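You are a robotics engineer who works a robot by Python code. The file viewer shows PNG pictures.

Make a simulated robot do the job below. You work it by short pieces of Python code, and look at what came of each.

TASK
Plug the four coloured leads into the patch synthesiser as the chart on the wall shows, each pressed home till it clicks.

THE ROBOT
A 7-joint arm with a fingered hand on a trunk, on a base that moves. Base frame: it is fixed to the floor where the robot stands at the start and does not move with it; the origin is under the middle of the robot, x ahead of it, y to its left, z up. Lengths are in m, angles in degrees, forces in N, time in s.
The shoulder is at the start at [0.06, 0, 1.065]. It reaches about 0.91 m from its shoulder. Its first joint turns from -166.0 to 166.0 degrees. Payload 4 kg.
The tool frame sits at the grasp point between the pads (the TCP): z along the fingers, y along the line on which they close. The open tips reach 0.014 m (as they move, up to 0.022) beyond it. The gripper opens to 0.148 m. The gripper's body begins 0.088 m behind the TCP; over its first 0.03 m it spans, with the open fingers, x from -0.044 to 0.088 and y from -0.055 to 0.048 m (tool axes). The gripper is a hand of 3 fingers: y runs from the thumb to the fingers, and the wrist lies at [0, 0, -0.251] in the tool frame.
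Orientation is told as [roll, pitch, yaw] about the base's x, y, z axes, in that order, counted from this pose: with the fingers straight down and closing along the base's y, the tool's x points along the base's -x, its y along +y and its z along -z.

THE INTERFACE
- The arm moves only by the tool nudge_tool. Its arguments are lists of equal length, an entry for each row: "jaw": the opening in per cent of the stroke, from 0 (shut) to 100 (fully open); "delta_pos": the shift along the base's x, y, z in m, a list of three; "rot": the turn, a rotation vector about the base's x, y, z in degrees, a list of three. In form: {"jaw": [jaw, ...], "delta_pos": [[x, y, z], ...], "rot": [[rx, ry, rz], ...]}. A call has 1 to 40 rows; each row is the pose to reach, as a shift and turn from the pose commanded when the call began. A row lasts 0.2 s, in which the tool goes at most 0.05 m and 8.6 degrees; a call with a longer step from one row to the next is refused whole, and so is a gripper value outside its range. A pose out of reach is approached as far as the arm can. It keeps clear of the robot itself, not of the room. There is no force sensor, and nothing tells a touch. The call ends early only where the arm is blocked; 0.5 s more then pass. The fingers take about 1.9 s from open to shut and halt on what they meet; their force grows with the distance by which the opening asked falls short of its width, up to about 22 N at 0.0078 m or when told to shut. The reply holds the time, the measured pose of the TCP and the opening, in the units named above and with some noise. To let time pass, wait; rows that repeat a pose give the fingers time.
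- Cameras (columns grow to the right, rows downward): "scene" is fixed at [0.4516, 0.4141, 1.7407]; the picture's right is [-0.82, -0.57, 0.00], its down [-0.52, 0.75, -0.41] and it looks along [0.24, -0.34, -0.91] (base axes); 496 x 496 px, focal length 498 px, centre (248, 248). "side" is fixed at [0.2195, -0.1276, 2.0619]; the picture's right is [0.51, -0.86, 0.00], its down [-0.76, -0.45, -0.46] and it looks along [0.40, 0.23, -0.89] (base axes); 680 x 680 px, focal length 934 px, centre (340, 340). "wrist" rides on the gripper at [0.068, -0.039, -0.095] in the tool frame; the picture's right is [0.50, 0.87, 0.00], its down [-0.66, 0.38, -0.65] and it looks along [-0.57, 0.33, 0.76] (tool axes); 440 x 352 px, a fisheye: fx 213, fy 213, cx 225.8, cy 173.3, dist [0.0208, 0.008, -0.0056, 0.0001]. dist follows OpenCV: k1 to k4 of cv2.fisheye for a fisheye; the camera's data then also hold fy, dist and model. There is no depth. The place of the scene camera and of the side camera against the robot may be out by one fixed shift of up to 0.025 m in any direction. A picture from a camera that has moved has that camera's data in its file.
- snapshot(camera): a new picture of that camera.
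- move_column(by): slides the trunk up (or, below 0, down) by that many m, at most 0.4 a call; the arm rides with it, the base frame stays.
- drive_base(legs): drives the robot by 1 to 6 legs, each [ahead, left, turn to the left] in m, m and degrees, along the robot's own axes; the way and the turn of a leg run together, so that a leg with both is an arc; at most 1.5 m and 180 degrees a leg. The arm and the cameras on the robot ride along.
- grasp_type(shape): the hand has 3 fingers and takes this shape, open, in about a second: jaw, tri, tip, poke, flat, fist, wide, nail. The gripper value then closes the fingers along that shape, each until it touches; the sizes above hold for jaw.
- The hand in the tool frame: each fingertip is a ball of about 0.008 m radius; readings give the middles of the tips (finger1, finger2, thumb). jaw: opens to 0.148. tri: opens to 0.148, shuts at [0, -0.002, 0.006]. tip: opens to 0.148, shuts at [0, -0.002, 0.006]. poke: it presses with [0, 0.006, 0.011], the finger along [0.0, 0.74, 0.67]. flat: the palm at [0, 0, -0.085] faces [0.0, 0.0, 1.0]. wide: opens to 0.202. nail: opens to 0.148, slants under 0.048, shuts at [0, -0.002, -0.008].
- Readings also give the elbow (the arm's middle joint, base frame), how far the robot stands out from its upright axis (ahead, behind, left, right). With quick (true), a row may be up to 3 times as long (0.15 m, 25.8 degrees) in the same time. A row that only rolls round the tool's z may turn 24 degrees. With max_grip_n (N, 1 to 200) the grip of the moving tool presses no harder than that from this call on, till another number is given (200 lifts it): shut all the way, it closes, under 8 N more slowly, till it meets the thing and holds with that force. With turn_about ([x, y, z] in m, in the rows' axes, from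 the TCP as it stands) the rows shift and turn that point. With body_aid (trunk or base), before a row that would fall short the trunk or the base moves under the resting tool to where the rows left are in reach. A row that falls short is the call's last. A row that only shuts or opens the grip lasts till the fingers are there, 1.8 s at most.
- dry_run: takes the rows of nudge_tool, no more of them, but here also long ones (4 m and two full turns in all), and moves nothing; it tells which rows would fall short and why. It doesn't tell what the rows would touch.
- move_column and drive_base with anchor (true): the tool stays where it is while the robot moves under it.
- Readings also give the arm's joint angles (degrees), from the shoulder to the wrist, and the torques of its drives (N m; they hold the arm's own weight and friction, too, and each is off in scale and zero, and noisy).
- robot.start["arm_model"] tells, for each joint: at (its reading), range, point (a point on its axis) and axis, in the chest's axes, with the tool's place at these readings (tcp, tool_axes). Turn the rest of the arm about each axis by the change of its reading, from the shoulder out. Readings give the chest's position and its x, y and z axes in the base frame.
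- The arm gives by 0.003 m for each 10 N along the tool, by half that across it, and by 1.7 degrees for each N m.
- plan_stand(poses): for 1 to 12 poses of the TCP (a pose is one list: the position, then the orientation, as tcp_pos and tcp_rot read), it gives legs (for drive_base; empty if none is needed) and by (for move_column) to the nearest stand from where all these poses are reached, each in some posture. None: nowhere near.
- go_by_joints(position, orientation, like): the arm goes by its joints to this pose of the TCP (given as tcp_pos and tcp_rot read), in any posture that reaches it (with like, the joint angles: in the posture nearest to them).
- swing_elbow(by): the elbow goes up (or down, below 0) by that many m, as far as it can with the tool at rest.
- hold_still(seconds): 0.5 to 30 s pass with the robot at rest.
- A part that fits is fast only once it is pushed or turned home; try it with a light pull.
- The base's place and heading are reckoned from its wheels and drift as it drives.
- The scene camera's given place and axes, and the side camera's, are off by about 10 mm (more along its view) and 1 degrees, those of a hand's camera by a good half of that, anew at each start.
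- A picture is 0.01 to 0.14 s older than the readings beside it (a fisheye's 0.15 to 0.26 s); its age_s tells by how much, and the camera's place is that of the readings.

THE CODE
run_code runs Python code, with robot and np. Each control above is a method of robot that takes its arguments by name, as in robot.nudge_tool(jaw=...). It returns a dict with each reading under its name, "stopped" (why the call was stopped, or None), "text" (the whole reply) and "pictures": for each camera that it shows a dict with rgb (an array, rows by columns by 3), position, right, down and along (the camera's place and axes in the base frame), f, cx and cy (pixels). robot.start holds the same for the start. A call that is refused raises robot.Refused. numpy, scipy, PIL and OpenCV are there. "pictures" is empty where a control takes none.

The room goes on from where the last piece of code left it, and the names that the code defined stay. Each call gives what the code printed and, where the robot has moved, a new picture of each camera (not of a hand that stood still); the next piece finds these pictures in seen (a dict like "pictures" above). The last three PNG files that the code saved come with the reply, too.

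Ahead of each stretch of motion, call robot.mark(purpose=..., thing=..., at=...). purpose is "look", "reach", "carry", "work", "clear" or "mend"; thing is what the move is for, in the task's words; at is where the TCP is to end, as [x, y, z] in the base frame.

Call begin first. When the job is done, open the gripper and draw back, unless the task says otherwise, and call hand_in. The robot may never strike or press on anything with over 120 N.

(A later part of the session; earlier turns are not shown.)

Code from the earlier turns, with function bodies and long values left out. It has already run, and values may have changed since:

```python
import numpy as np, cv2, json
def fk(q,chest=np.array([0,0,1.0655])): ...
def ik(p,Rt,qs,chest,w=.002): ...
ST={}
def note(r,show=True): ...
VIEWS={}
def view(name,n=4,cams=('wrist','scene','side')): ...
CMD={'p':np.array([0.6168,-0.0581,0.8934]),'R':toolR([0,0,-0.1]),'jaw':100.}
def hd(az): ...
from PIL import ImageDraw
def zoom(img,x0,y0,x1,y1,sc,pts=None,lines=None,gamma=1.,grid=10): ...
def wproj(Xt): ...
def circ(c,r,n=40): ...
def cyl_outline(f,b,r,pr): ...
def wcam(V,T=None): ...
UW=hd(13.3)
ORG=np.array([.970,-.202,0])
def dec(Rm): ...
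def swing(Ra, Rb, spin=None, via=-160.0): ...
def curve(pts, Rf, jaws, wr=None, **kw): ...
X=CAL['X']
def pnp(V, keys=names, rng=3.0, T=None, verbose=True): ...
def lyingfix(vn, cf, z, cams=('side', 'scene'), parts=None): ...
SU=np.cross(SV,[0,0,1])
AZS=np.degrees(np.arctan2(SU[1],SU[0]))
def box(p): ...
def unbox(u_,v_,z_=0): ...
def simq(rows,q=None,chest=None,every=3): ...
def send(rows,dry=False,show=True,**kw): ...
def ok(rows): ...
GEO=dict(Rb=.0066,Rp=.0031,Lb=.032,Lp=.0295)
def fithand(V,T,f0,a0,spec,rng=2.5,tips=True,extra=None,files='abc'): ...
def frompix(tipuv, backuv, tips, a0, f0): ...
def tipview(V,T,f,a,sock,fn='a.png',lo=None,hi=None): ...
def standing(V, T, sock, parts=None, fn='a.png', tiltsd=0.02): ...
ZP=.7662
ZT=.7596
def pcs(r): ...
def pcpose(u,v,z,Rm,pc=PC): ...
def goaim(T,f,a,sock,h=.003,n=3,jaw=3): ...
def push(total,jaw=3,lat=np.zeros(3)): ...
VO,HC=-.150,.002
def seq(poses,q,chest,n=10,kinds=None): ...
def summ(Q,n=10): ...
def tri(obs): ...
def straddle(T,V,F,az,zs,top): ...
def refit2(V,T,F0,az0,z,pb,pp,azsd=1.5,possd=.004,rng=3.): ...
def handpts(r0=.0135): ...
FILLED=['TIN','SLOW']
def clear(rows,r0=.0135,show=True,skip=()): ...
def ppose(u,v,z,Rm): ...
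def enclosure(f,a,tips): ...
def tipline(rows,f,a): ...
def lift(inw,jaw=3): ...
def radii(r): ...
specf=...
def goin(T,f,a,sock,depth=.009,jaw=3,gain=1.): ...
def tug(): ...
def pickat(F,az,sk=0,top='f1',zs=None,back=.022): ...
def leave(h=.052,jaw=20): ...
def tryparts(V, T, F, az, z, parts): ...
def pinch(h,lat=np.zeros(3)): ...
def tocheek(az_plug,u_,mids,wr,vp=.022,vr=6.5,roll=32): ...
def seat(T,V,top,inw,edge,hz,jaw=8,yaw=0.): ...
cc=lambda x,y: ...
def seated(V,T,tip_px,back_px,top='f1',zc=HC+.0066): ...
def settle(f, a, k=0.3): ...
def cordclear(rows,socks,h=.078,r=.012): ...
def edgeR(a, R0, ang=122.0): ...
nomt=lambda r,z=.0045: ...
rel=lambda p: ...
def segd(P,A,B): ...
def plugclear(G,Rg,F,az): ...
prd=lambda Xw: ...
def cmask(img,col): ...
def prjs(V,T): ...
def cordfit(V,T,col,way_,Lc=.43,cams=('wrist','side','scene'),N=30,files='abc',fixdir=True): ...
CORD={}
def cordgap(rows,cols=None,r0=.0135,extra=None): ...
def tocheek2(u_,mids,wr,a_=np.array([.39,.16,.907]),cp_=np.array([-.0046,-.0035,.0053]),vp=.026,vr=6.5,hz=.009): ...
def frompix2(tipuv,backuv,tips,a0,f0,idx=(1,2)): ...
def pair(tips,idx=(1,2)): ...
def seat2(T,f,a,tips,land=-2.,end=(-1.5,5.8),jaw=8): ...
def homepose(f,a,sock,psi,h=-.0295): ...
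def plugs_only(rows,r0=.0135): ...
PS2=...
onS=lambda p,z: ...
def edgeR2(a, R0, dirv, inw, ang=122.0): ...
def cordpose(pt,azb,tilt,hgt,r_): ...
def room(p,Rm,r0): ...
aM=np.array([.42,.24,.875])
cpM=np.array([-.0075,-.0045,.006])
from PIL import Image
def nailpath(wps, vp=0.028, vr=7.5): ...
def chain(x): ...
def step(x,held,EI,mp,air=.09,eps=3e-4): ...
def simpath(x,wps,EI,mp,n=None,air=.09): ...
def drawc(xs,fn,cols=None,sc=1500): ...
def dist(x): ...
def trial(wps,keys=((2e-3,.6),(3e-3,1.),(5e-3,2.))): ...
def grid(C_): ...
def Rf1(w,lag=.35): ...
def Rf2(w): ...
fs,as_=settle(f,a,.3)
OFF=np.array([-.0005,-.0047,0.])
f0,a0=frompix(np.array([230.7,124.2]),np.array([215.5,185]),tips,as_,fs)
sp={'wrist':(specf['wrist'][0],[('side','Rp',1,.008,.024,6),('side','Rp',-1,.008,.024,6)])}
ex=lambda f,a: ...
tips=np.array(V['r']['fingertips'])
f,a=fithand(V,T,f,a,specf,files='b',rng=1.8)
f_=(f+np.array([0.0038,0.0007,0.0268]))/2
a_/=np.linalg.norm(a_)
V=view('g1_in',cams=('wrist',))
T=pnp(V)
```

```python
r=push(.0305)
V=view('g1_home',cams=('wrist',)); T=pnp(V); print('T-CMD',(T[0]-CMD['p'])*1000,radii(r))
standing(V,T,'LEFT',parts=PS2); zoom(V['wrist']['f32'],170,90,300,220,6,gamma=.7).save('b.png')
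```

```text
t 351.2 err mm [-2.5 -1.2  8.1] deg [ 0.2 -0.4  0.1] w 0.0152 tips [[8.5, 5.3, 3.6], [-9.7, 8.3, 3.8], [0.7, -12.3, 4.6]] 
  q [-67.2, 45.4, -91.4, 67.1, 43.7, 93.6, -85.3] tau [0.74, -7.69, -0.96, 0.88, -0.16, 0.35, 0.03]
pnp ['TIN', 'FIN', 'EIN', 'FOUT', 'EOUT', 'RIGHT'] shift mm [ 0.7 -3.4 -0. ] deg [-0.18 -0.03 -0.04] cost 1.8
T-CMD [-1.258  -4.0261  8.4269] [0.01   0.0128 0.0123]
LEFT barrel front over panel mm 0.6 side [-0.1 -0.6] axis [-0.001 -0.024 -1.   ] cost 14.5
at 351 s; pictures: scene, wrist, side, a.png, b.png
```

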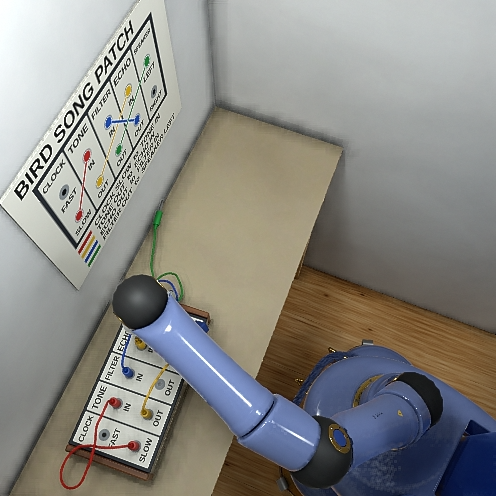

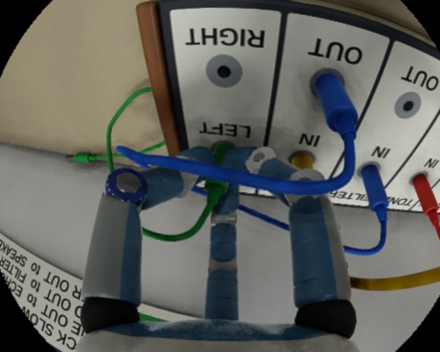

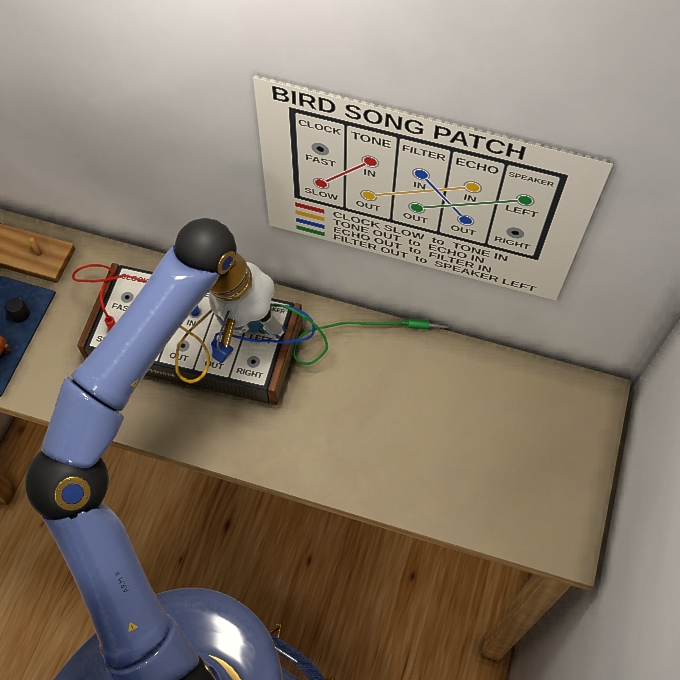

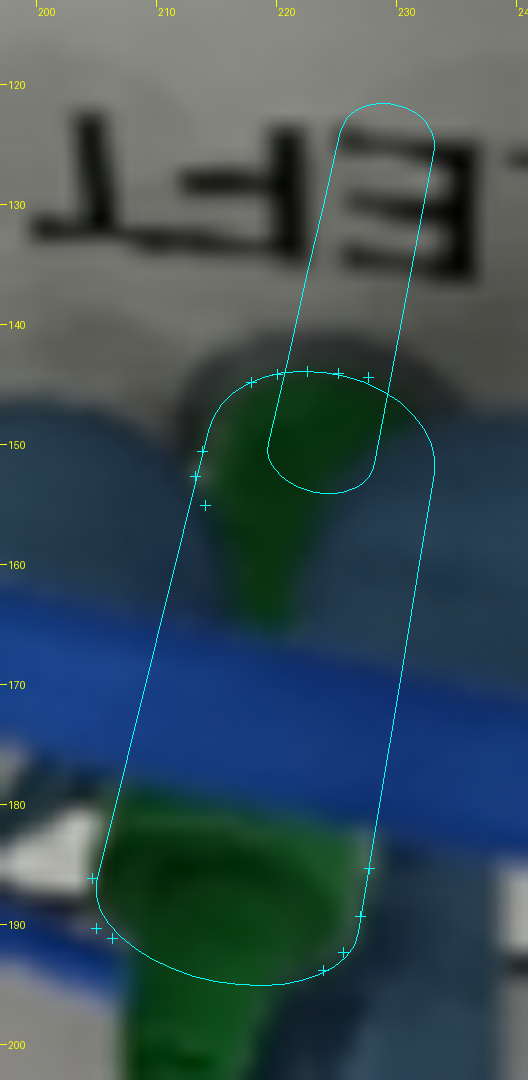

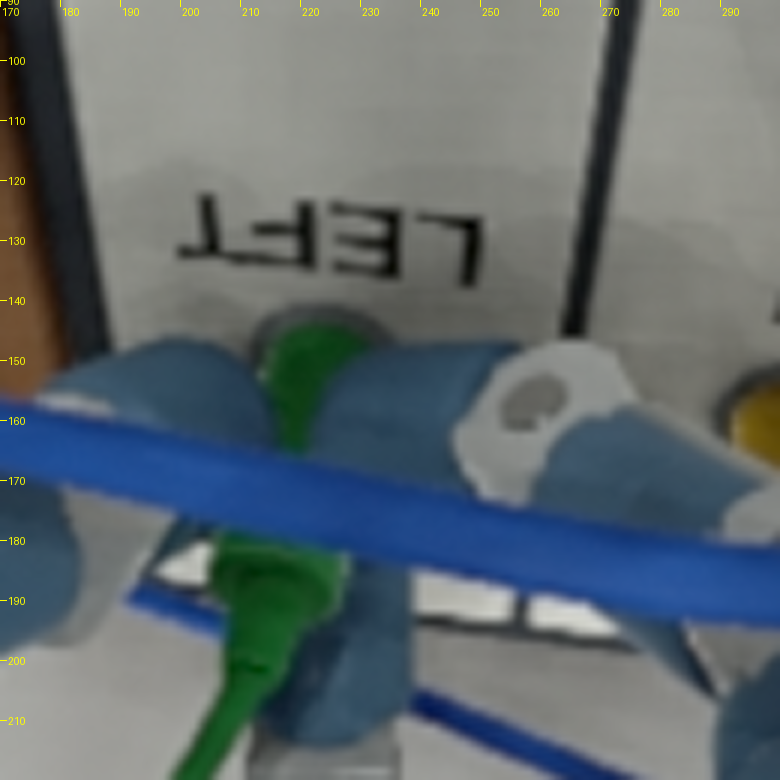

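```python
p0=CMD['p'].copy(); Rm=CMD['R']
r=send([(p0+[0,0,z],Rm,3) for z in(.005,.010,.013)])
V=view('g1_tug',cams=('wrist',)); T=pnp(V); print('T-CMD',(T[0]-CMD['p'])*1000,radii(r))
standing(V,T,'LEFT',parts=PS2)
```

```text
t 352.1 err mm [-2.4 -0.7 -2.2] deg [ 0.1 -0.  -0.1] w 0.0138 tips [[9.3, 4.0, 4.3], [-9.5, 7.8, 5.4], [0.7, -12.3, 4.6]] 
  q [-66.4, 45.1, -90.8, 65.8, 43.4, 94.6, -84.8] tau [0.83, -16.81, -7.82, -5.56, -0.49, -1.41, -0.02]
pnp ['TIN', 'FIN', 'EIN', 'FOUT', 'EOUT', 'RIGHT'] shift mm [ 0.5 -2.2 -1. ] deg [-0.19 -0.02 -0.17] cost 2.7
T-CMD [-0.6457 -3.8577 -2.6966] [0.0101 0.0123 0.0123]
LEFT barrel front over panel mm 0.7 side [ 0.  -0.6] axis [-0.003 -0.029 -1.   ] cost 11.1
at 352 s; pictures: scene, wrist, side, a.png
```

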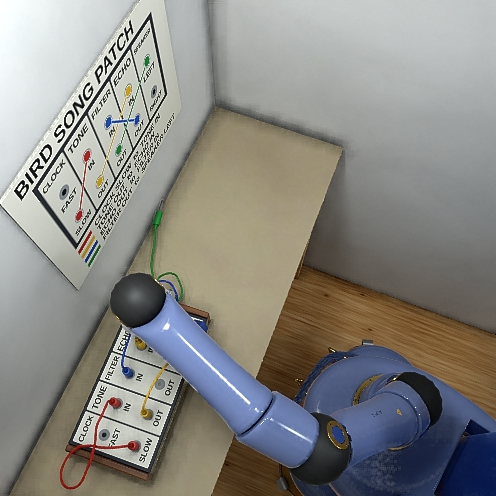

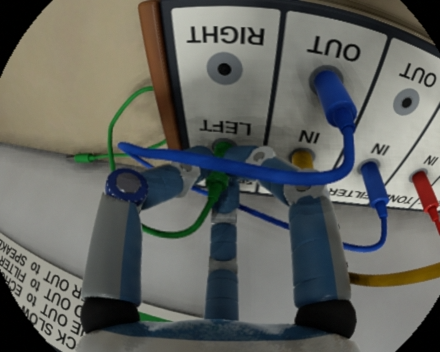

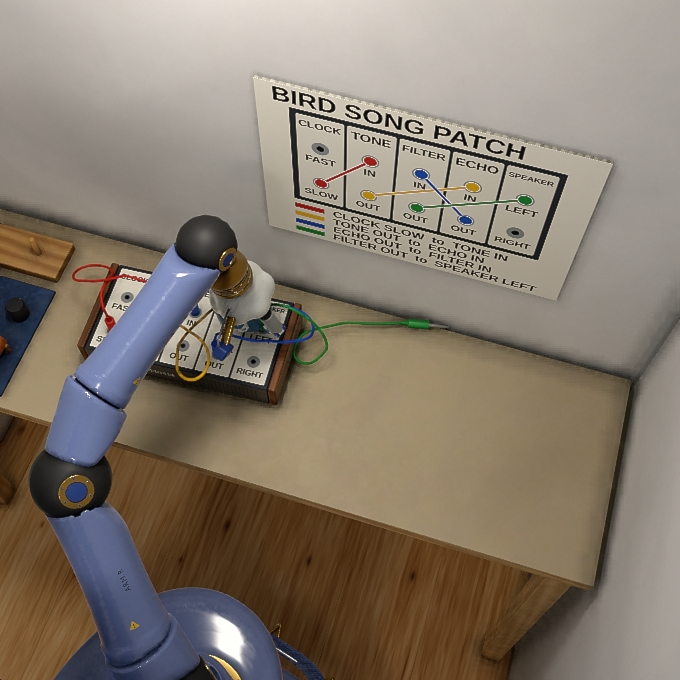

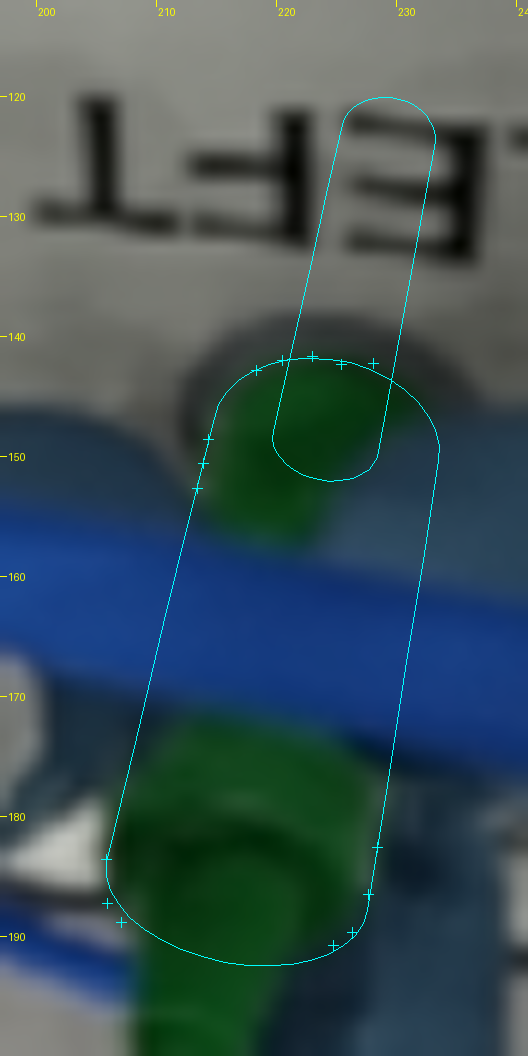

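```python
FILLED.append('LEFT')
p0=CMD['p']-[0,0,.0025]; Rm=CMD['R']
rows=[(p0,Rm,10),(p0,Rm,17),(p0+[0,0,.002],Rm,20),(p0+[0,0,.012],Rm,20),(p0+[0,0,.032],Rm,20),(p0+[0,0,.058]-.003*SU,Rm,20),(p0+[0,0,.08]-.010*SU,Rm,20),(p0+[0,0,.09]-.016*SU,Rm,20)]
simq(rows)
robot.mark(purpose='clear',thing='green lead',at=[float(v) for v in rows[-1][0]])
if ok(rows): r=send(rows,max_grip_n=8)
V=view('g1_left'); zoom(V['side']['f32'],240,270,470,400,5,grid=20).save('a.png'); zoom(V['scene']['f32'],110,180,240,340,6,grid=10).save('b.png'); zoom(V['wrist']['f32'],40,40,300,260,4,grid=20,gamma=.8).save('c.png')
```

```text
1 [-66.  45. -91.  65.  44.  95. -85.] 0.0
4 [-64.  45. -90.  62.  44.  97. -84.] 0.0
7 [-55.  42. -88.  44.  45. 109. -80.] 0.0
8 [-54.  41. -88.  42.  45. 111. -79.] 0.0
every row is in reach
t 354.5 err mm [-2.7 -1.7  2.2] deg [ 0.1 -0.2  0.1] w 0.0301 tips [[19.7, 11.4, 5.5], [-19.9, 11.4, 6.4], [-0.6, -21.6, 6.2]] 
  q [-55.5, 40.7, -88.7, 43.5, 44.3, 110.1, -79.8] tau [0.6, -13.95, -3.38, -3.26, -0.07, -0.15, 0.07]
at 354 s; pictures: scene, wrist, side, a.png, b.png, c.png
```

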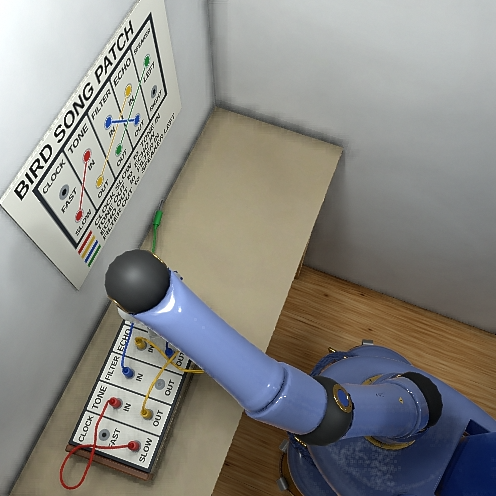

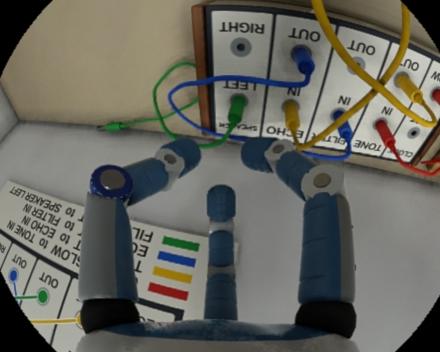

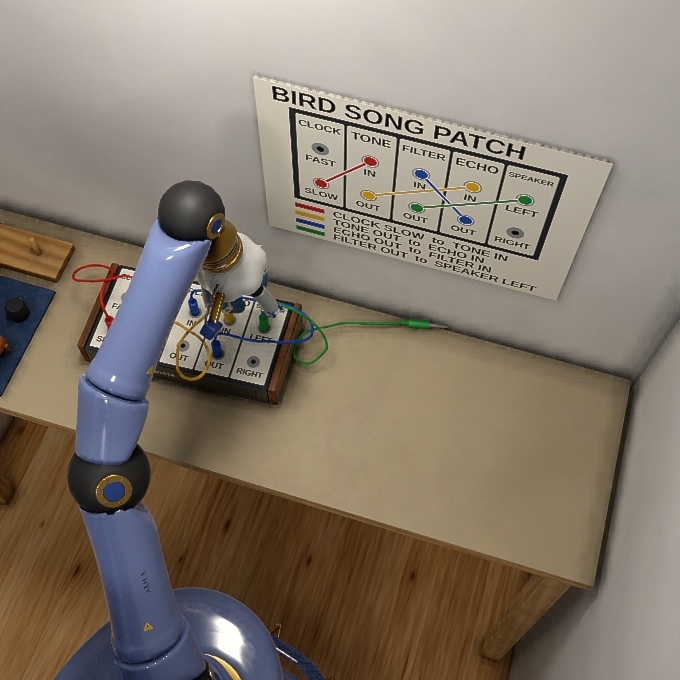

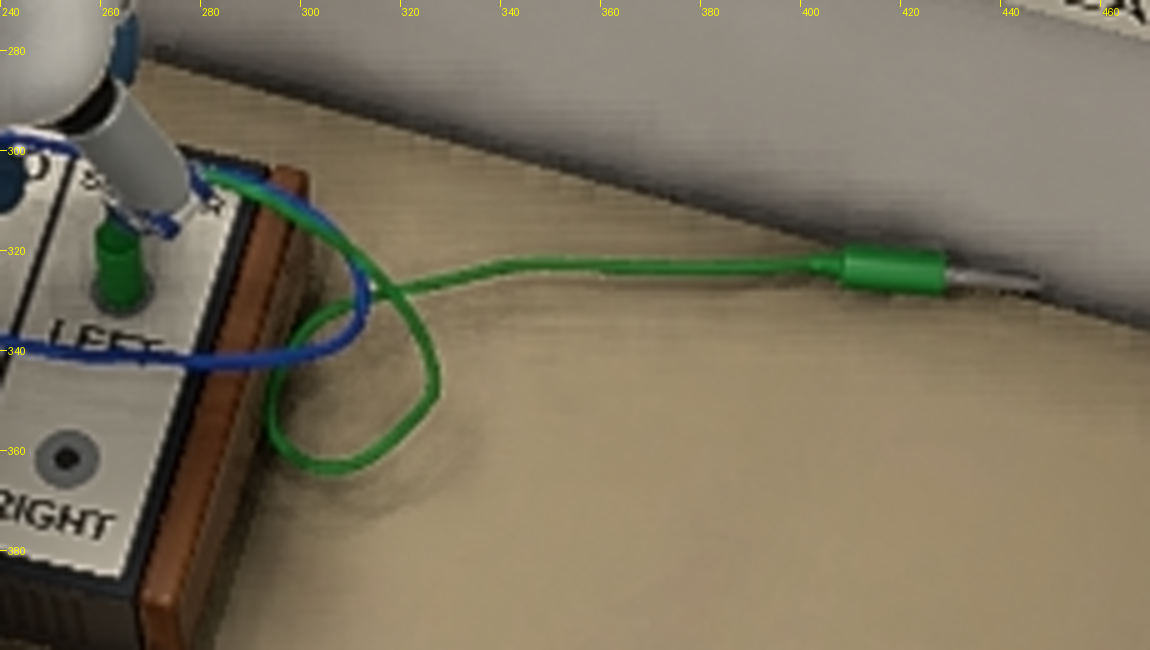

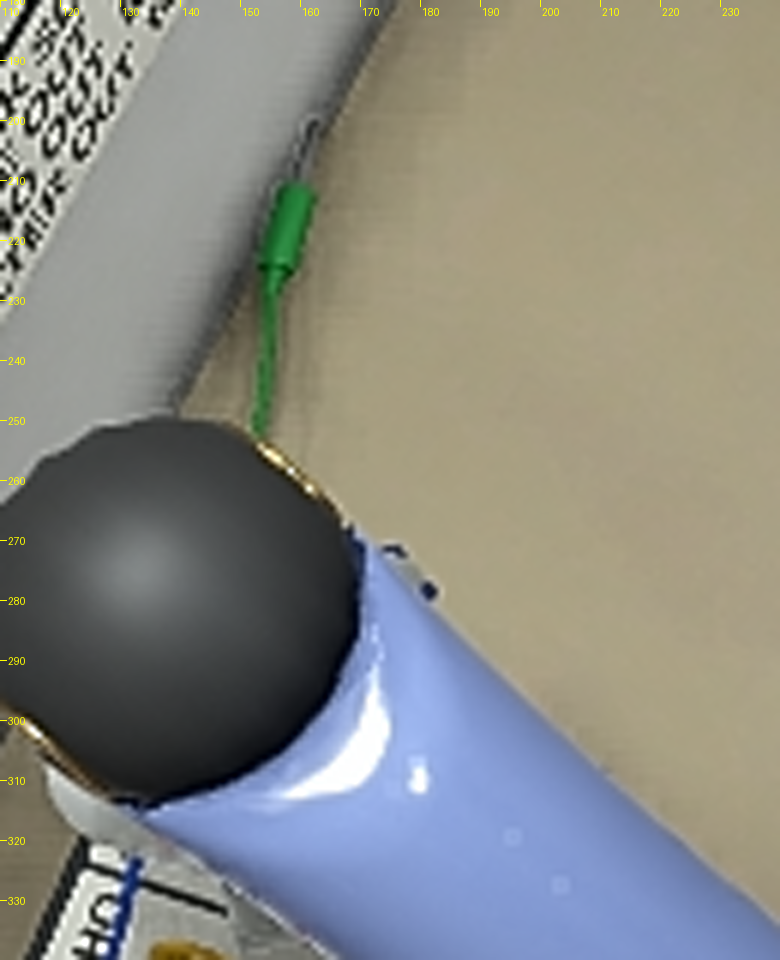

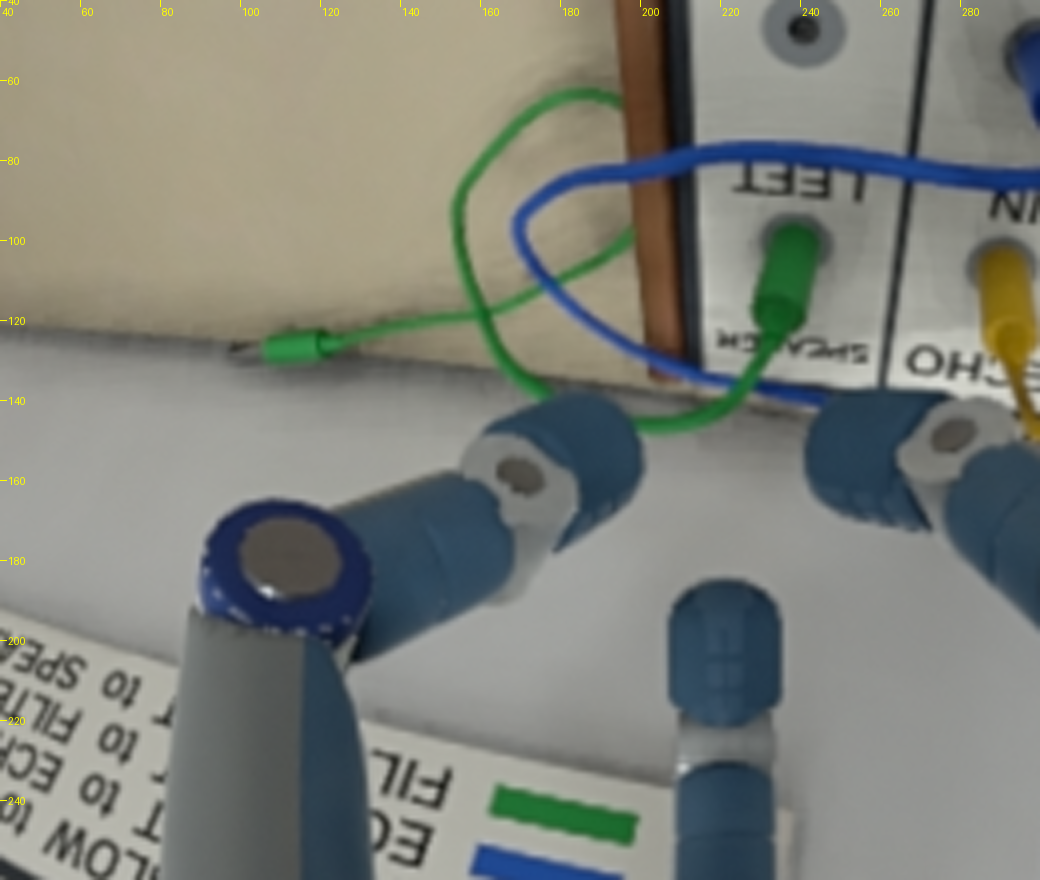

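```python
F2,az2,ims=lyingfix('g1_left',('side',(429,324.5),(409,323)),ZP); print(box(F2),az2-AZS)
for s_ in(.0295,0,-.032,-.044): print(s_,round(-((F2+s_*hd(az2))-ORG)@UW,4),end='; ')
ims=[]
for k,Vv in VIEWS.items():
    if 'r' in Vv and 255<Vv['r']['time_s']<277 and 'scene' in Vv:
        a_=zoom(Vv['scene']['f32'],110,190,270,350,2,grid=0); b_=zoom(Vv['side']['f32'],260,280,420,440,2,grid=0); c_=Image.new('RGB',(320,640)); c_.paste(a_,(0,0)); c_.paste(b_,(0,320)); ImageDraw.Draw(c_).text((5,5),f"{k} {Vv['r']['time_s']}",fill='red'); ims.append(c_)
print(len(ims)); im=Image.new('RGB',(320*6,1280))
for i,a_ in enumerate(ims[:12]): im.paste(a_,((i%6)*320,(i//6)*640))
im.save('a.png')
```

```text
front [0.8978 0.1004 0.7661] [-0.0007  0.3109  0.7661] az -62.2 cost 33.7
[ 0.1199 -0.3433 -0.048 ] -78.89618566229711
0.0295 -0.0067; 0 0.0007; -0.032 0.0087; -0.044 0.0117; 12
at 354 s; pictures: a.png
```

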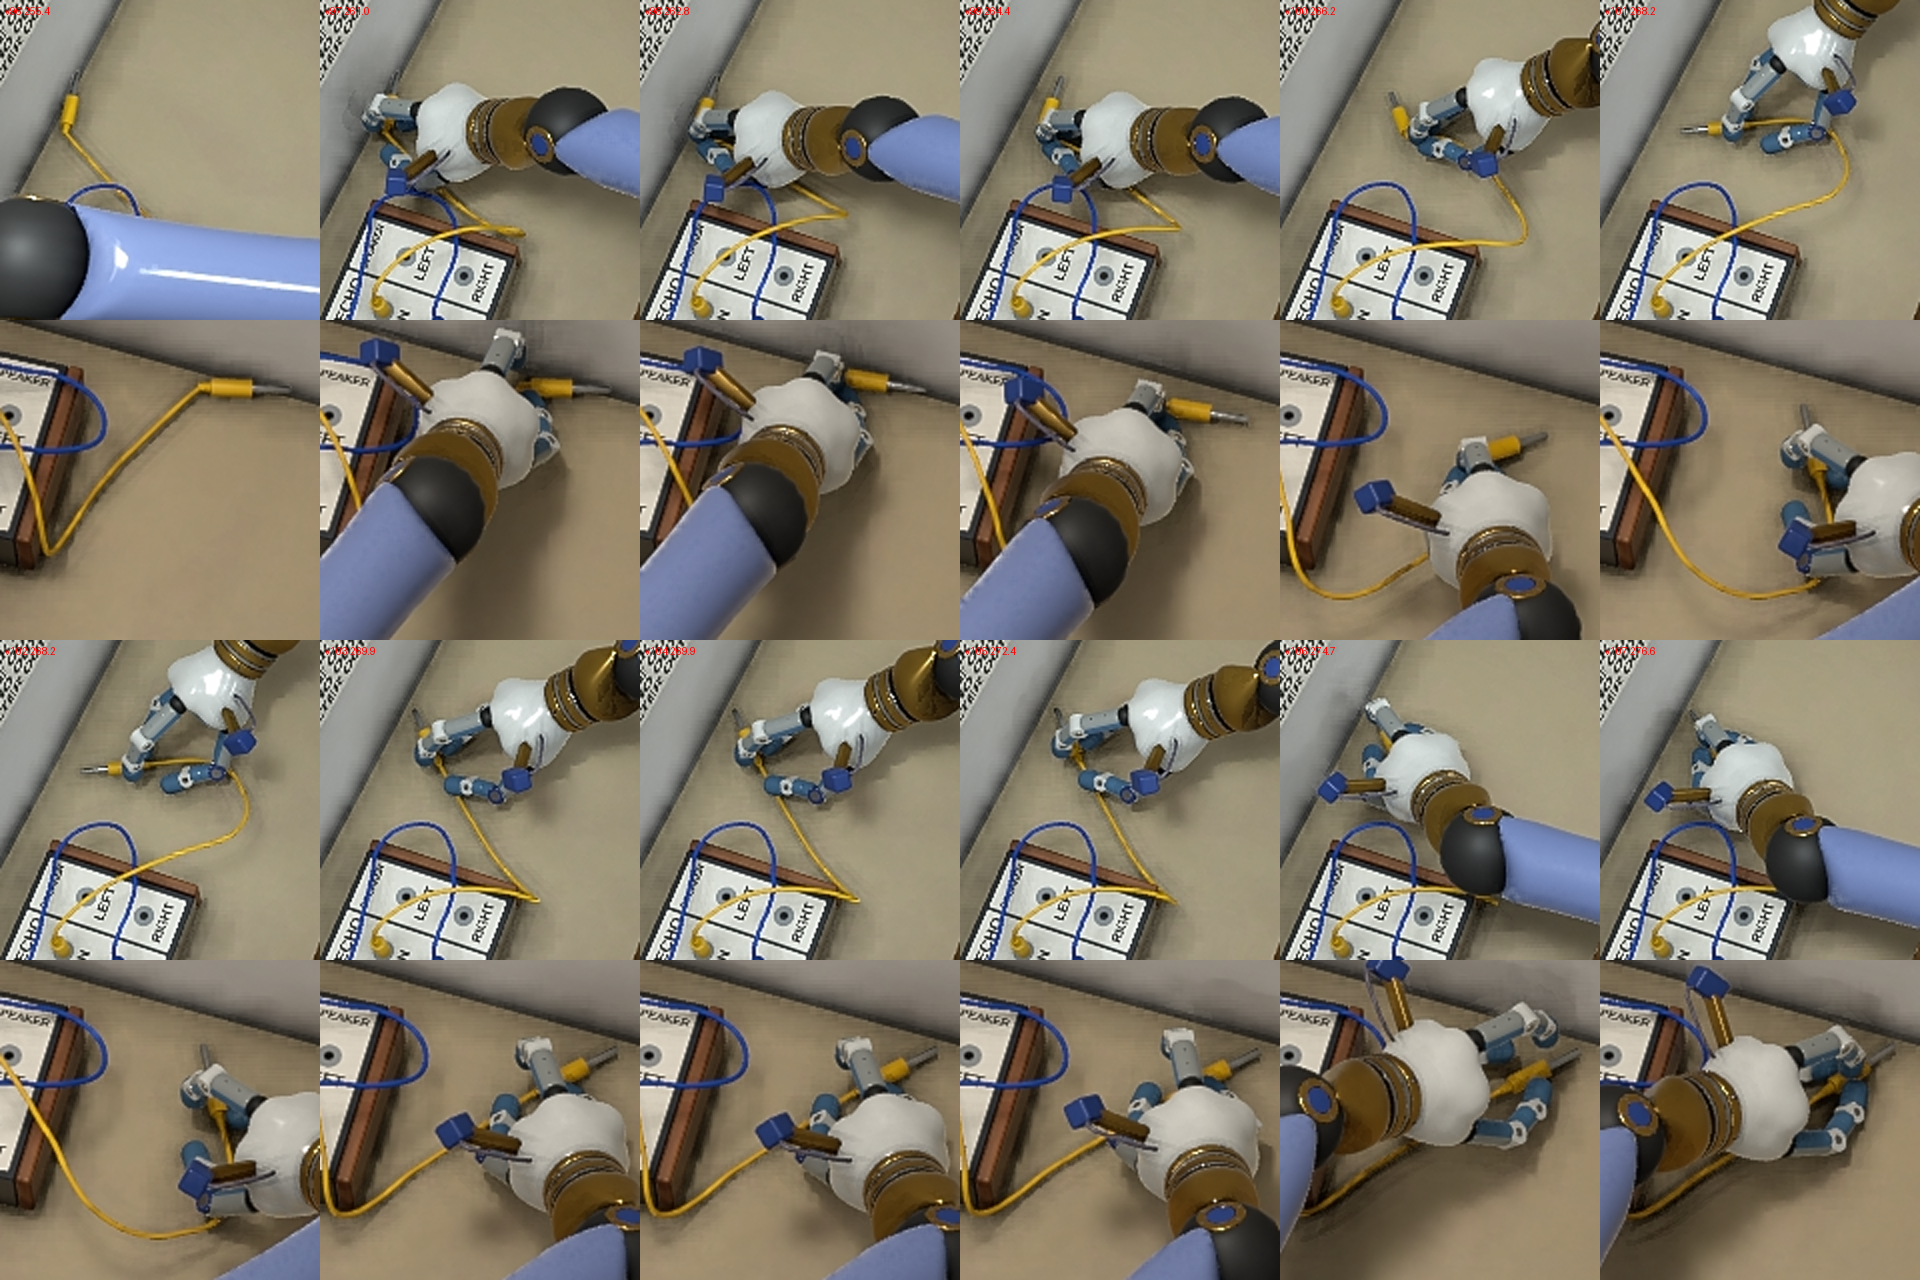

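```python
T=pnp(V)
gw=[X['LEFT']+[0,0,.044]]+[unbox(*p) for p in[(.04,-.125,.07),(.05,-.16,.055),(.04,-.195,.01),(.01,-.205,-.03),(-.012,-.18,-.045),(.005,-.157,-.051),(.04,-.165,-.052),(.075,-.225,-.052)]]+[F2-.044*hd(az2)]
CG=cordfit(V,T,'green',gw,Lc=.41,cams=('wrist','side'),files='ab')
print({k:len(v) for k,v in CORD.items()})
```

```text
pnp ['FAST', 'TIN', 'FIN', 'EIN', 'TOUT', 'FOUT', 'EOUT', 'RIGHT'] shift mm [ 3.1 -2.  -3. ] deg [-0.21 -0.05 -0.04] cost 6.3
[29, -108, 44] [30, -120, 67] [34, -146, 69] [34, -169, 54] [35, -185, 33] [31, -199, 11] [20, -203, -12] [3, -188, -25] [2, -163, -27] [28, -157, -22] [52, -171, -20] [67, -196, -23] [81, -220, -28] [91, -247, -35] [102, -273, -41] [111, -300, -48]
{'blue': 31, 'yellow': 31, 'red': 31}
at 354 s; pictures: a.png, b.png
```

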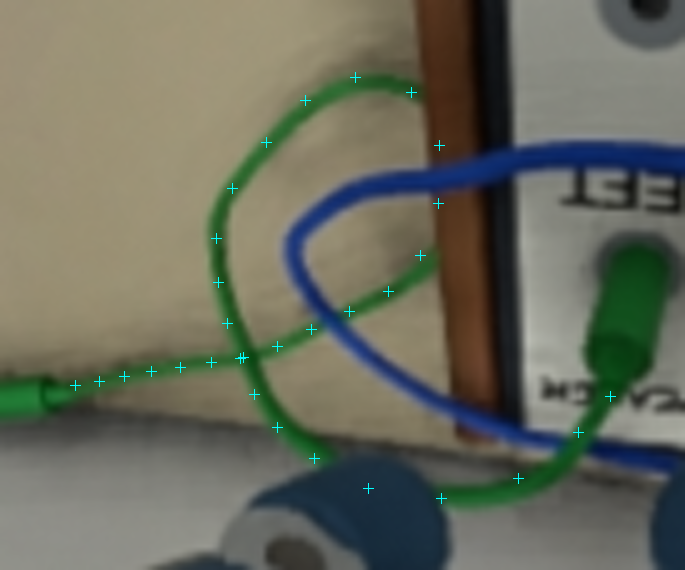

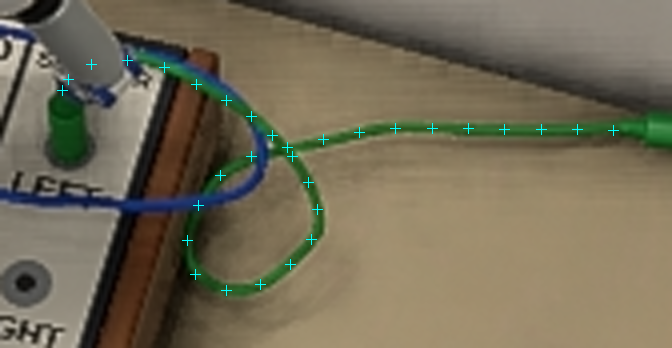

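```python
CORD['green']=CG[:20]
P_,lab_=handpts(.0229); print(len(P_),sorted(set(lab_)),P_[:,2].min())
qn=np.array(ST['r']['joint angles'],float); ch=np.array(ST['r']['chest position']); print(ch)
for u_,v_,az in [(.06,-.37,-70),(.05,-.38,-80),(.04,-.38,-90),(.04,-.36,-90),(.03,-.38,-100),(.02,-.38,-110),(.0,-.37,-110),(.08,-.36,-55)]:
    F_=unbox(u_,v_,0); F_[2]=ZP; G,Rg=pickat(F_,AZS+az,7); rw=[(G-OFF,Rg,20)]
    print((u_,v_,az),room(G,Rg,.0229),plugs_only(rw,.0229)['LEFT'],plugs_only(rw,.0229)['EOUT'],end=' '); cordgap(rw,r0=.0229)
    for cz in(.68,.735):
        c=ch.copy(); c[2]=cz; q_,e=ik(G-OFF,Rg,np.array([-17,8,-3,99,-53,37,130.]),c); print('    ',cz,q_.round(0),round(e,2),end='')
    print()
```

```text
64 [np.str_('body'), np.str_('cam'), np.str_('f10'), np.str_('f11'), np.str_('f12'), np.str_('f20'), np.str_('f21'), np.str_('f22'), np.str_('th0'), np.str_('th1'), np.str_('th2'), np.str_('wrist')] -0.251
[0.1954 0.1338 0.7283]
(0.06, -0.37, -70) wall cam 17 synth wrist 60 59 77 1:b/wrist 21
     0.68 [-19.  17.  -8.  92. -57.  52. 147.] 0.0     0.735 [-20.  19. -10.  98. -62.  47. 157.] 0.0
(0.05, -0.38, -80) wall cam 7 synth wrist 59 43 74 1:b/wrist 15
     0.68 [-20.  21. -10.  86. -55.  62. 151.] 0.0     0.735 [-22.  24. -12.  92. -58.  56. 159.] 0.0
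(0.04, -0.38, -90) wall cam -0 synth wrist 56 30 74 1:g/wrist -3
     0.68 [-22.  26. -12.  78. -52.  71. 154.] 0.0     0.735 [-23.  29. -13.  84. -54.  66. 161.] 0.0
(0.04, -0.36, -90) wall cam 1 synth wrist 45 22 59 1:g/wrist -9
     0.68 [-24.  26. -11.  78. -52.  73. 155.] 0.0     0.735 [-25.  28. -12.  85. -54.  68. 163.] 0.0
(0.03, -0.38, -100) wall cam -6 synth wrist 56 30 86 1:g/wrist -6
     0.68 [-22.  32. -13.  69. -49.  81. 156.] 0.0     0.735 [-23.  34. -14.  76. -49.  76. 163.] 0.0
(0.02, -0.38, -110) wall cam -9 synth wrist 58 42 99 1:g/wrist 10
     0.68 [-21.  39. -14.  58. -46.  91. 158.] 0.0     0.735 [-22.  40. -15.  66. -45.  85. 164.] 0.0
(0.0, -0.37, -110) wall cam 12 synth wrist 53 30 89 1:g/wrist -3
     0.68 [-23.  34. -14.  66. -46.  90. 161.] 0.0     0.735 [-24.  36. -15.  73. -46.  84. 167.] 0.0
(0.08, -0.36, -55) wall cam 27 synth wrist 68 90 99 1:g/body 29
     0.68 [-15.  12.  -7.  98. -57.  37. 137.] 0.0     0.735 [-17.  15. -10. 104. -67.  32. 150.] 0.0
at 354 s; pictures: none, as the robot has not moved
```

```python
Cd=np.vstack([CG[:-1]+(CG[1:]-CG[:-1])*t for t in(0,.25,.5,.75)]); sC=np.concatenate([(30-(np.arange(30)+t))*.41/30 for t in(0,.25,.5,.75)]); o_=np.argsort(sC); Cd,sC=Cd[o_],sC[o_]
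PL=np.array([np.r_[F2+s_*hd(az2),r_] for s_,r_ in[(0,.0066),(-.01,.0066),(-.02,.0066),(-.028,.0066),(-.036,.004),(-.042,.0035)]])
Bl=CORD['blue']; Bl=np.vstack([Bl,(Bl[1:]+Bl[:-1])/2])
def evalc(sb,hdg,tilt,r0,hgt=.011,dl=0.):
    i=np.searchsorted(sC,sb); pt=Cd[i]+dl*hd(AZS+hdg+90); p,Rm=cordpose(pt,hdg,tilt,hgt,r0); P,lab=handpts(r0); W=p+OFF+P[:,:3]@Rm.T
    wall=(-(W-ORG)@UW-P[:,3]+.008); D=np.linalg.norm(W[:,None]-Cd[None],axis=2)-P[:,3:4]-.002
    near=sC<.13; tipm=np.isin(lab,['f10','f20','th0'])
    dp=(np.linalg.norm(W[:,None]-PL[None,:,:3],axis=2)-P[:,3:4]-PL[None,:,3]).min()
    db=(np.linalg.norm(W[:,None]-Bl[None],axis=2)-P[:,3:4]-.002).min()
    return dict(wall=(lab[wall.argmin()],round(wall.min()*1e3)),tips=round(D[tipm][:,near].min()*1e3,1),links=round(D[~tipm][:,near].min()*1e3),curl=round(D[:,~near].min()*1e3),plug=round(dp*1e3),blue=round(db*1e3))
for sb in(.015,.025,.035,.05):
    for hdg in(-30,-40,-50):
        for tilt in(42,50,58):
            e=evalc(sb,hdg,tilt,.0229)
            if e['wall'][1]>-3: print(sb,hdg,tilt,{k:(str(v[0]),v[1]) if k=='wall' else float(v) for k,v in e.items()})
```

```text
0.015 -30 58 {'wall': ('f11', 4), 'tips': 3.4, 'links': -10.0, 'curl': -3.0, 'plug': 8.0, 'blue': 9.0}
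0.015 -40 58 {'wall': ('f11', 5), 'tips': 6.1, 'links': -5.0, 'curl': -6.0, 'plug': 11.0, 'blue': 0.0}
0.025 -30 50 {'wall': ('f11', 2), 'tips': 3.7, 'links': -7.0, 'curl': -4.0, 'plug': 15.0, 'blue': 13.0}
0.025 -30 58 {'wall': ('f11', 8), 'tips': 4.2, 'links': -12.0, 'curl': -10.0, 'plug': 15.0, 'blue': 0.0}
0.025 -40 50 {'wall': ('cam', 2), 'tips': 6.4, 'links': 0.0, 'curl': -7.0, 'plug': 18.0, 'blue': 1.0}
0.025 -40 58 {'wall': ('f11', 9), 'tips': 6.4, 'links': -5.0, 'curl': -10.0, 'plug': 18.0, 'blue': -6.0}
0.035 -30 42 {'wall': ('f11', 0), 'tips': 4.2, 'links': -3.0, 'curl': -3.0, 'plug': 23.0, 'blue': 14.0}
0.035 -30 50 {'wall': ('f11', 6), 'tips': 4.7, 'links': -7.0, 'curl': -9.0, 'plug': 24.0, 'blue': 5.0}
0.035 -30 58 {'wall': ('f11', 13), 'tips': 5.1, 'links': -14.0, 'curl': -7.0, 'plug': 24.0, 'blue': -8.0}
0.035 -40 50 {'wall': ('cam', 6), 'tips': 7.0, 'links': 1.0, 'curl': -9.0, 'plug': 27.0, 'blue': -6.0}
0.035 -40 58 {'wall': ('f11', 14), 'tips': 7.0, 'links': -6.0, 'curl': -7.0, 'plug': 27.0, 'blue': -11.0}
0.035 -50 58 {'wall': ('cam', 1), 'tips': 8.5, 'links': 5.0, 'curl': -14.0, 'plug': 31.0, 'blue': -16.0}
0.05 -30 42 {'wall': ('f11', 6), 'tips': 5.9, 'links': -2.0, 'curl': -7.0, 'plug': 36.0, 'blue': 2.0}
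0.05 -30 50 {'wall': ('f11', 12), 'tips': 6.5, 'links': -7.0, 'curl': -10.0, 'plug': 36.0, 'blue': -4.0}
0.05 -30 58 {'wall': ('f11', 18), 'tips': 6.7, 'links': -11.0, 'curl': -5.0, 'plug': 37.0, 'blue': -8.0}
0.05 -40 42 {'wall': ('cam', -1), 'tips': 8.2, 'links': 7.0, 'curl': -5.0, 'plug': 36.0, 'blue': 0.0}
0.05 -40 50 {'wall': ('cam', 12), 'tips': 8.2, 'links': 2.0, 'curl': -1.0, 'plug': 40.0, 'blue': -10.0}
0.05 -40 58 {'wall': ('f11', 20), 'tips': 8.3, 'links': -5.0, 'curl': -6.0, 'plug': 40.0, 'blue': -20.0}
0.05 -50 58 {'wall': ('cam', 7), 'tips': 9.6, 'links': 6.0, 'curl': -7.0, 'plug': 43.0, 'blue': -21.0}
at 354 s; pictures: none, as the robot has not moved
```

```python
for sb,hdg,tilt in[(.018,-38,56),(.02,-38,56),(.02,-42,58)]:
    e=evalc(sb,hdg,tilt,.0229); print(sb,hdg,tilt,{k:(str(v[0]),v[1]) if k=='wall' else float(v) for k,v in e.items()})
ptc=Cd[np.searchsorted(sC,.02)]; print(box(ptc),ptc[2]-ZT)
pc_,Rc=cordpose(ptc,-39,56,.011,.0229); hovc=pc_+[0,0,.022]-.004*SU
print(dec(CMD['R']),dec(Rc),ST['r']['elbow'] if 'elbow' in ST['r'] else [k for k in ST['r']])
Rfc=swing(CMD['R'],Rc,spin=-160,via=-190)
print([dec(Rfc(w)).round(0) for w in(0,.25,.5,.75,1)])
rowsH=curve([unbox(.01,-.17,.125)-OFF,unbox(.04,-.27,.085)-OFF,unbox(.08,-.30,.02)-OFF,hovc],Rfc,[20]*4,wr=[.33,.72,.96,1],vp=.03,vr=7.8)
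print(len(rowsH)); clear(rowsH,r0=.0229); cordgap(rowsH,r0=.0229); qH,_=simq(rowsH)
F_=unbox(.025,-.36,0); F_[2]=ZP; G,Rg=pickat(F_,AZS-85,7); Rs=edgeR(aM/np.linalg.norm(aM),Rg)[0]; pcS=pcpose(-.045,VO-.0025,HC+.014,Rs,cpM)
for q_ in(qH,np.array([-17,8,-3,99,-53,37,130.])):
  for cz in(.68,.728):
    c=ch.copy(); c[2]=cz; q1_,_=ik(pc_,Rc,q_,c); Q,w=seq([(pc_,Rc),(G-OFF,Rg),(pcS,Rs)],q1_,c,n=14); print(cz,summ(Q),round(w,2),Q[0].round(0),Q[14].round(0),Q[-1].round(0))
```

```text
0.018 -38 56 {'wall': ('f11', 5), 'tips': 5.8, 'links': -6.0, 'curl': -10.0, 'plug': 13.0, 'blue': 2.0}
0.02 -38 56 {'wall': ('f11', 5), 'tips': 5.8, 'links': -6.0, 'curl': -10.0, 'plug': 13.0, 'blue': 2.0}
0.02 -42 58 {'wall': ('f11', 7), 'tips': 6.6, 'links': -4.0, 'curl': -5.0, 'plug': 14.0, 'blue': -6.0}
[ 0.1041 -0.2801 -0.043 ] 0.01143351910737156
[ 153.2544   13.621  -165.9029] [157.7035  56.      30.    ] [0.4074, 0.2947, 0.9852]
[array([ 153.,   14., -166.]), array([154.,  24., 153.]), array([155.,  35., 112.]), array([157.,  45.,  71.]), array([158.,  56.,  30.])]
24
1:LEFT/f10 65 | 2:LEFT/f10 65 | 3:LEFT/f10 66 | 4:LEFT/f10 66 | 5:LEFT/f10 68 | 6:LEFT/f10 69 | 7:LEFT/f10 72 | 8:LEFT/f10 76 | 9:LEFT/f11 80 | 10:LEFT/f11 86 | 11:wall/f11 81 | 12:wall/f11 75 | 13:wall/f11 68 | 14:wall/f11 62 | 15:wall/f11 55 | 16:wall/f11 49 | 17:wall/f11 44 | 18:wall/f11 39 | 19:wall/f11 34 | 20:wall/f11 29 | 21:wall/f11 23 | 22:wall/f11 14 | 23:wall/f11 5 | 24:wall/f11 1
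1:y/f11 26 | 2:y/f11 30 | 3:y/f11 36 | 4:y/f11 43 | 5:g/f10 43 | 6:g/f10 41 | 7:g/f10 41 | 8:g/f10 42 | 9:g/f10 44 | 10:y/cam 46 | 11:y/cam 48 | 12:y/cam 53 | 13:y/cam 63 | 14:g/th1 60 | 15:g/th1 57 | 16:g/cam 52 | 17:g/th2 46 | 18:g/th2 38 | 19:g/th2 32 | 20:g/th2 29 | 21:g/th2 30 | 22:g/body 24 | 23:g/body 4 | 24:g/body -5
1 [-55.  41. -89.  43.  45. 110. -77.] 0.0
4 [-62.  42. -98.  52.  44. 103. -63.] 0.0
7 [ -67.   44. -106.   61.   45.   96.  -47.] 0.0
10 [ -69.   47. -113.   70.   49.   89.  -32.] 0.0
13 [ -68.   51. -116.   79.   55.   81.  -17.] 0.0
16 [ -67.   56. -117.   86.   63.   72.   -2.] 0.0
19 [ -66.   61. -116.   93.   72.   64.   15.] 0.0
22 [ -65.   68. -112.  100.   84.   54.   32.] 0.0
24 [ -67.   71. -110.  100.   86.   52.   38.] 0.0
0.68 margin 16 maxstep 6 min|j6| 54 0.0 [ -65.   70. -112.   96.   83.   54.   41.] [ -56.   82. -122.   87.   60.   72.   83.] [ -92.   44. -131.  128.   98.   82.    3.]
0.728 margin 12 maxstep 7 min|j6| 50 0.0 [ -67.   73. -108.  102.   88.   50.   37.] [ -59.   86. -118.   93.   62.   67.   83.] [ -89.   46. -125.  135.  103.   83.   -4.]
0.68 margin 16 maxstep 8 min|j6| 16 0.0 [-18.  14.  -4.  96. -57.  35. 135.] [-23.  20.  -9.  87. -55.  68. 156.] [-70. -39. -48. 128. -30.  16.  98.]
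0.728 margin 9 maxstep 10 min|j6| 7 0.0 [-20.  16.  -7. 102. -67.  30. 147.] [-24.  22. -11.  93. -57.  63. 163.] [-72. -39. -54. 135. -50.   8. 115.]
at 354 s; pictures: none, as the robot has not moved
```

```python
print(ST['r']['elbow'],ST['r']['chest position'])
q_=qn.copy(); SW={}
for q3 in(-80,-70,-60,-45,-30,-15,0):
    for _ in range(6):
        qs=q_.copy(); qs[2]=q3; q_,e=ik(CMD['p'],CMD['R'],qs,ch)
    SW[q3]=q_.copy(); o=fk(q_,ch)[2]; print(q3,q_.round(0),np.round(o[3] if np.ndim(o)==2 else o,3))
    qH,w=simq(rowsH,q_,ch,every=0)
    c=ch.copy(); c[2]=.70; q1_,_=ik(pc_,Rc,qH,c); Q,w=seq([(pc_,Rc),(G-OFF,Rg),(pcS,Rs)],q1_,c,n=14); print('     ',qH.round(0),summ(Q),round(w,2),Q[14].round(0),Q[-1].round(0))
```

```text
[0.4074, 0.2947, 0.9852] [0.1954, 0.1338, 0.7283]
-80 [-54.  38. -80.  42.  38. 109. -77.] [0.411 0.285 0.989]
      [ -69.   66. -105.  100.   80.   46.   39.] margin 16 maxstep 7 min|j6| 47 0.0 [ -59.   81. -118.   90.   57.   67.   85.] [ -98.   39. -130.  131.   97.   75.   -1.]
-70 [-52.  35. -70.  42.  30. 107. -74.] [0.407 0.274 0.997]
      [-71.  58. -99. 100.  71.  38.  42.] margin 13 maxstep 8 min|j6| 39 0.0 [ -61.   77. -113.   90.   51.   63.   88.] [-109.   32. -134.  131.   94.   66.   -2.]
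-60 [-50.  32. -60.  42.  23. 105. -71.] [0.405 0.263 1.003]
      [-72.  49. -92. 100.  58.  30.  49.] margin 4 maxstep 9 min|j6| 31 0.0 [ -63.   72. -109.   90.   44.   59.   92.] [-125.   25. -143.  131.   89.   55.   -2.]
-45 [-45.  29. -45.  42.  13. 104. -67.] [0.405 0.248 1.01 ]
      [-70.  37. -80. 100.  27.  21.  72.] margin 0 maxstep 18 min|j6| 18 0.0 [-66.  60. -97.  90.  25.  52. 104.] [-131.   24. -147.  131.   88.   52.   -2.]
-30 [-39.  27. -30.  42.   5. 103. -63.] [0.407 0.233 1.014]
      [-65.  27. -66. 100. -12.  19. 104.] margin 0 maxstep 29 min|j6| 16 0.0 [-65.  43. -79.  90.  -6.  49. 127.] [-131.   24. -147.  131.   88.   52.   -2.]
-15 [-32.  26. -15.  42.  -3. 103. -59.] [0.411 0.22  1.017]
      [-54.  20. -50. 100. -38.  23. 125.] margin 16 maxstep 8 min|j6| 24 0.0 [-56.  31. -58.  90. -31.  54. 144.] [-84. -50. -52. 131. -70.  25. 131.]
0 [-25.  25.  -0.  42. -11. 104. -56.] [0.416 0.208 1.017]
      [-39.  16. -30. 100. -53.  27. 136.] margin 16 maxstep 6 min|j6| 17 0.0 [-42.  24. -35.  90. -46.  60. 153.] [-76. -43. -51. 131. -54.  17. 119.]
at 354 s; pictures: none, as the robot has not moved
```

```python
OFF=np.array([.0007,-.004,0.])
pc_,Rc=cordpose(ptc,-39,56,.011,.0229); hovc=pc_+[0,0,.022]-.005*SU
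robot.mark(purpose='reach',thing='green lead',at=[float(v) for v in pc_])
r=note(robot.swing_elbow(by=.04)); print((np.array(r['tcp_pos'])-CMD['p'])*1000,r['elbow'])
Rfc=swing(CMD['R'],Rc,spin=-160,via=-190)
rowsH=curve([unbox(.01,-.17,.125)-OFF,unbox(.04,-.27,.085)-OFF,unbox(.078,-.30,.02)-OFF,hovc],Rfc,[20]*4,wr=[.33,.72,.96,1],vp=.03,vr=7.8)
qH,_=simq(rowsH); print(ok(rowsH))
```

```text
t 356.0 tcp [0.7245, 0.2983, 0.9334] [-3.2, -13.3, -12.3] w 0.0301 stopped None
 tips [[0.0197, 0.0114, 0.0055], [-0.0199, 0.0114, 0.0064], [-0.0006, -0.0216, 0.0062]] 
 q [-38.3, 25.7, -27.3, 43.3, 2.7, 102.9, -62.2] tau [-0.32, -13.6, -1.16, -5.23, -0.21, -0.25, 0.06] 
 base [0.1961, 0.132, -0.2] chest [0.1955, 0.1337, 0.728]
[-2.4501 -1.7054  1.9483] [0.4045, 0.226, 1.0205]
1 [-38.  26. -28.  43.   3. 102. -60.] 0.0
4 [-44.  21. -33.  53.  -2.  95. -41.] 0.0
7 [-49.  16. -37.  61.  -7.  86. -19.] 0.0
10 [-53.  12. -41.  70. -12.  76.   4.] 0.0
13 [-55.   9. -45.  79. -16.  65.  27.] 0.0
16 [-56.   8. -49.  86. -20.  53.  51.] 0.0
19 [-60.  10. -54.  94. -25.  40.  78.] 0.0
22 [-62.  19. -62. 100. -23.  23. 104.] 0.0
24 [-63.  24. -63. 101. -20.  20. 111.] 0.0
every row is in reach
True
at 356 s; pictures: scene, wrist, side
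```

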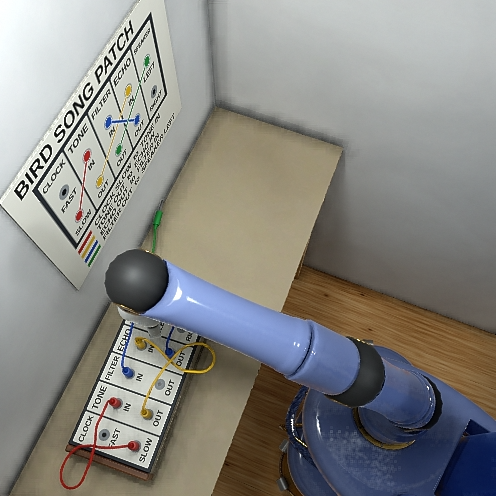

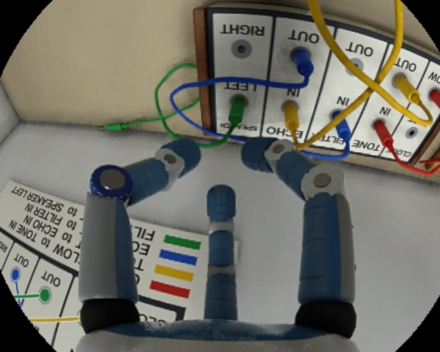

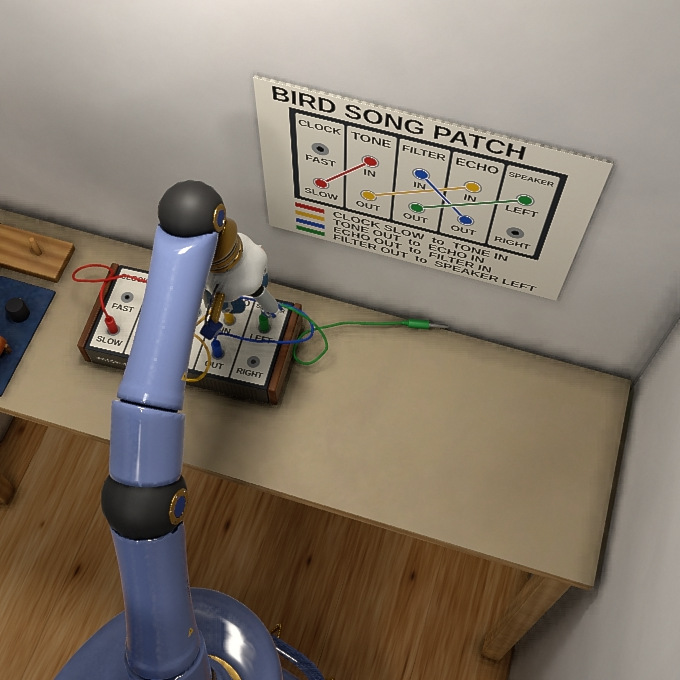

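```python
r=send(rowsH)
V=view('g2_hov'); T=pnp(V); print('T-CMD',(T[0]-CMD['p'])*1000); pr=wcam(V,T)
zoom(V['wrist']['f32'],60,60,320,300,4,grid=20,gamma=.8,pts=pr(CG[14:]),lines=[cyl_outline(F2,F2-.032*hd(az2),GEO['Rb'],pr)]+[circ(np.array(t),.008) for t in V['r']['fingertips']]).save('a.png'); zoom(V['side']['f32'],240,270,470,400,5,grid=20).save('b.png'); zoom(V['scene']['f32'],110,180,240,340,6,grid=10).save('c.png')
```

```text
t 361.3 err mm [-3.2 -1.5  0.9] deg [-0.  -0.  -0.1] w 0.0301 tips [[19.7, 11.4, 5.5], [-19.9, 11.4, 6.4], [-0.6, -21.6, 6.2]] 
  q [-62.8, 23.0, -61.4, 101.3, -25.5, 20.0, 115.3] tau [0.12, -9.63, -3.48, -6.42, -0.31, -0.53, 0.09]
too few sockets []
T-CMD [-2.0732 -2.4616  0.9567]
at 361 s; pictures: scene, wrist, side, a.png, b.png, c.png
```

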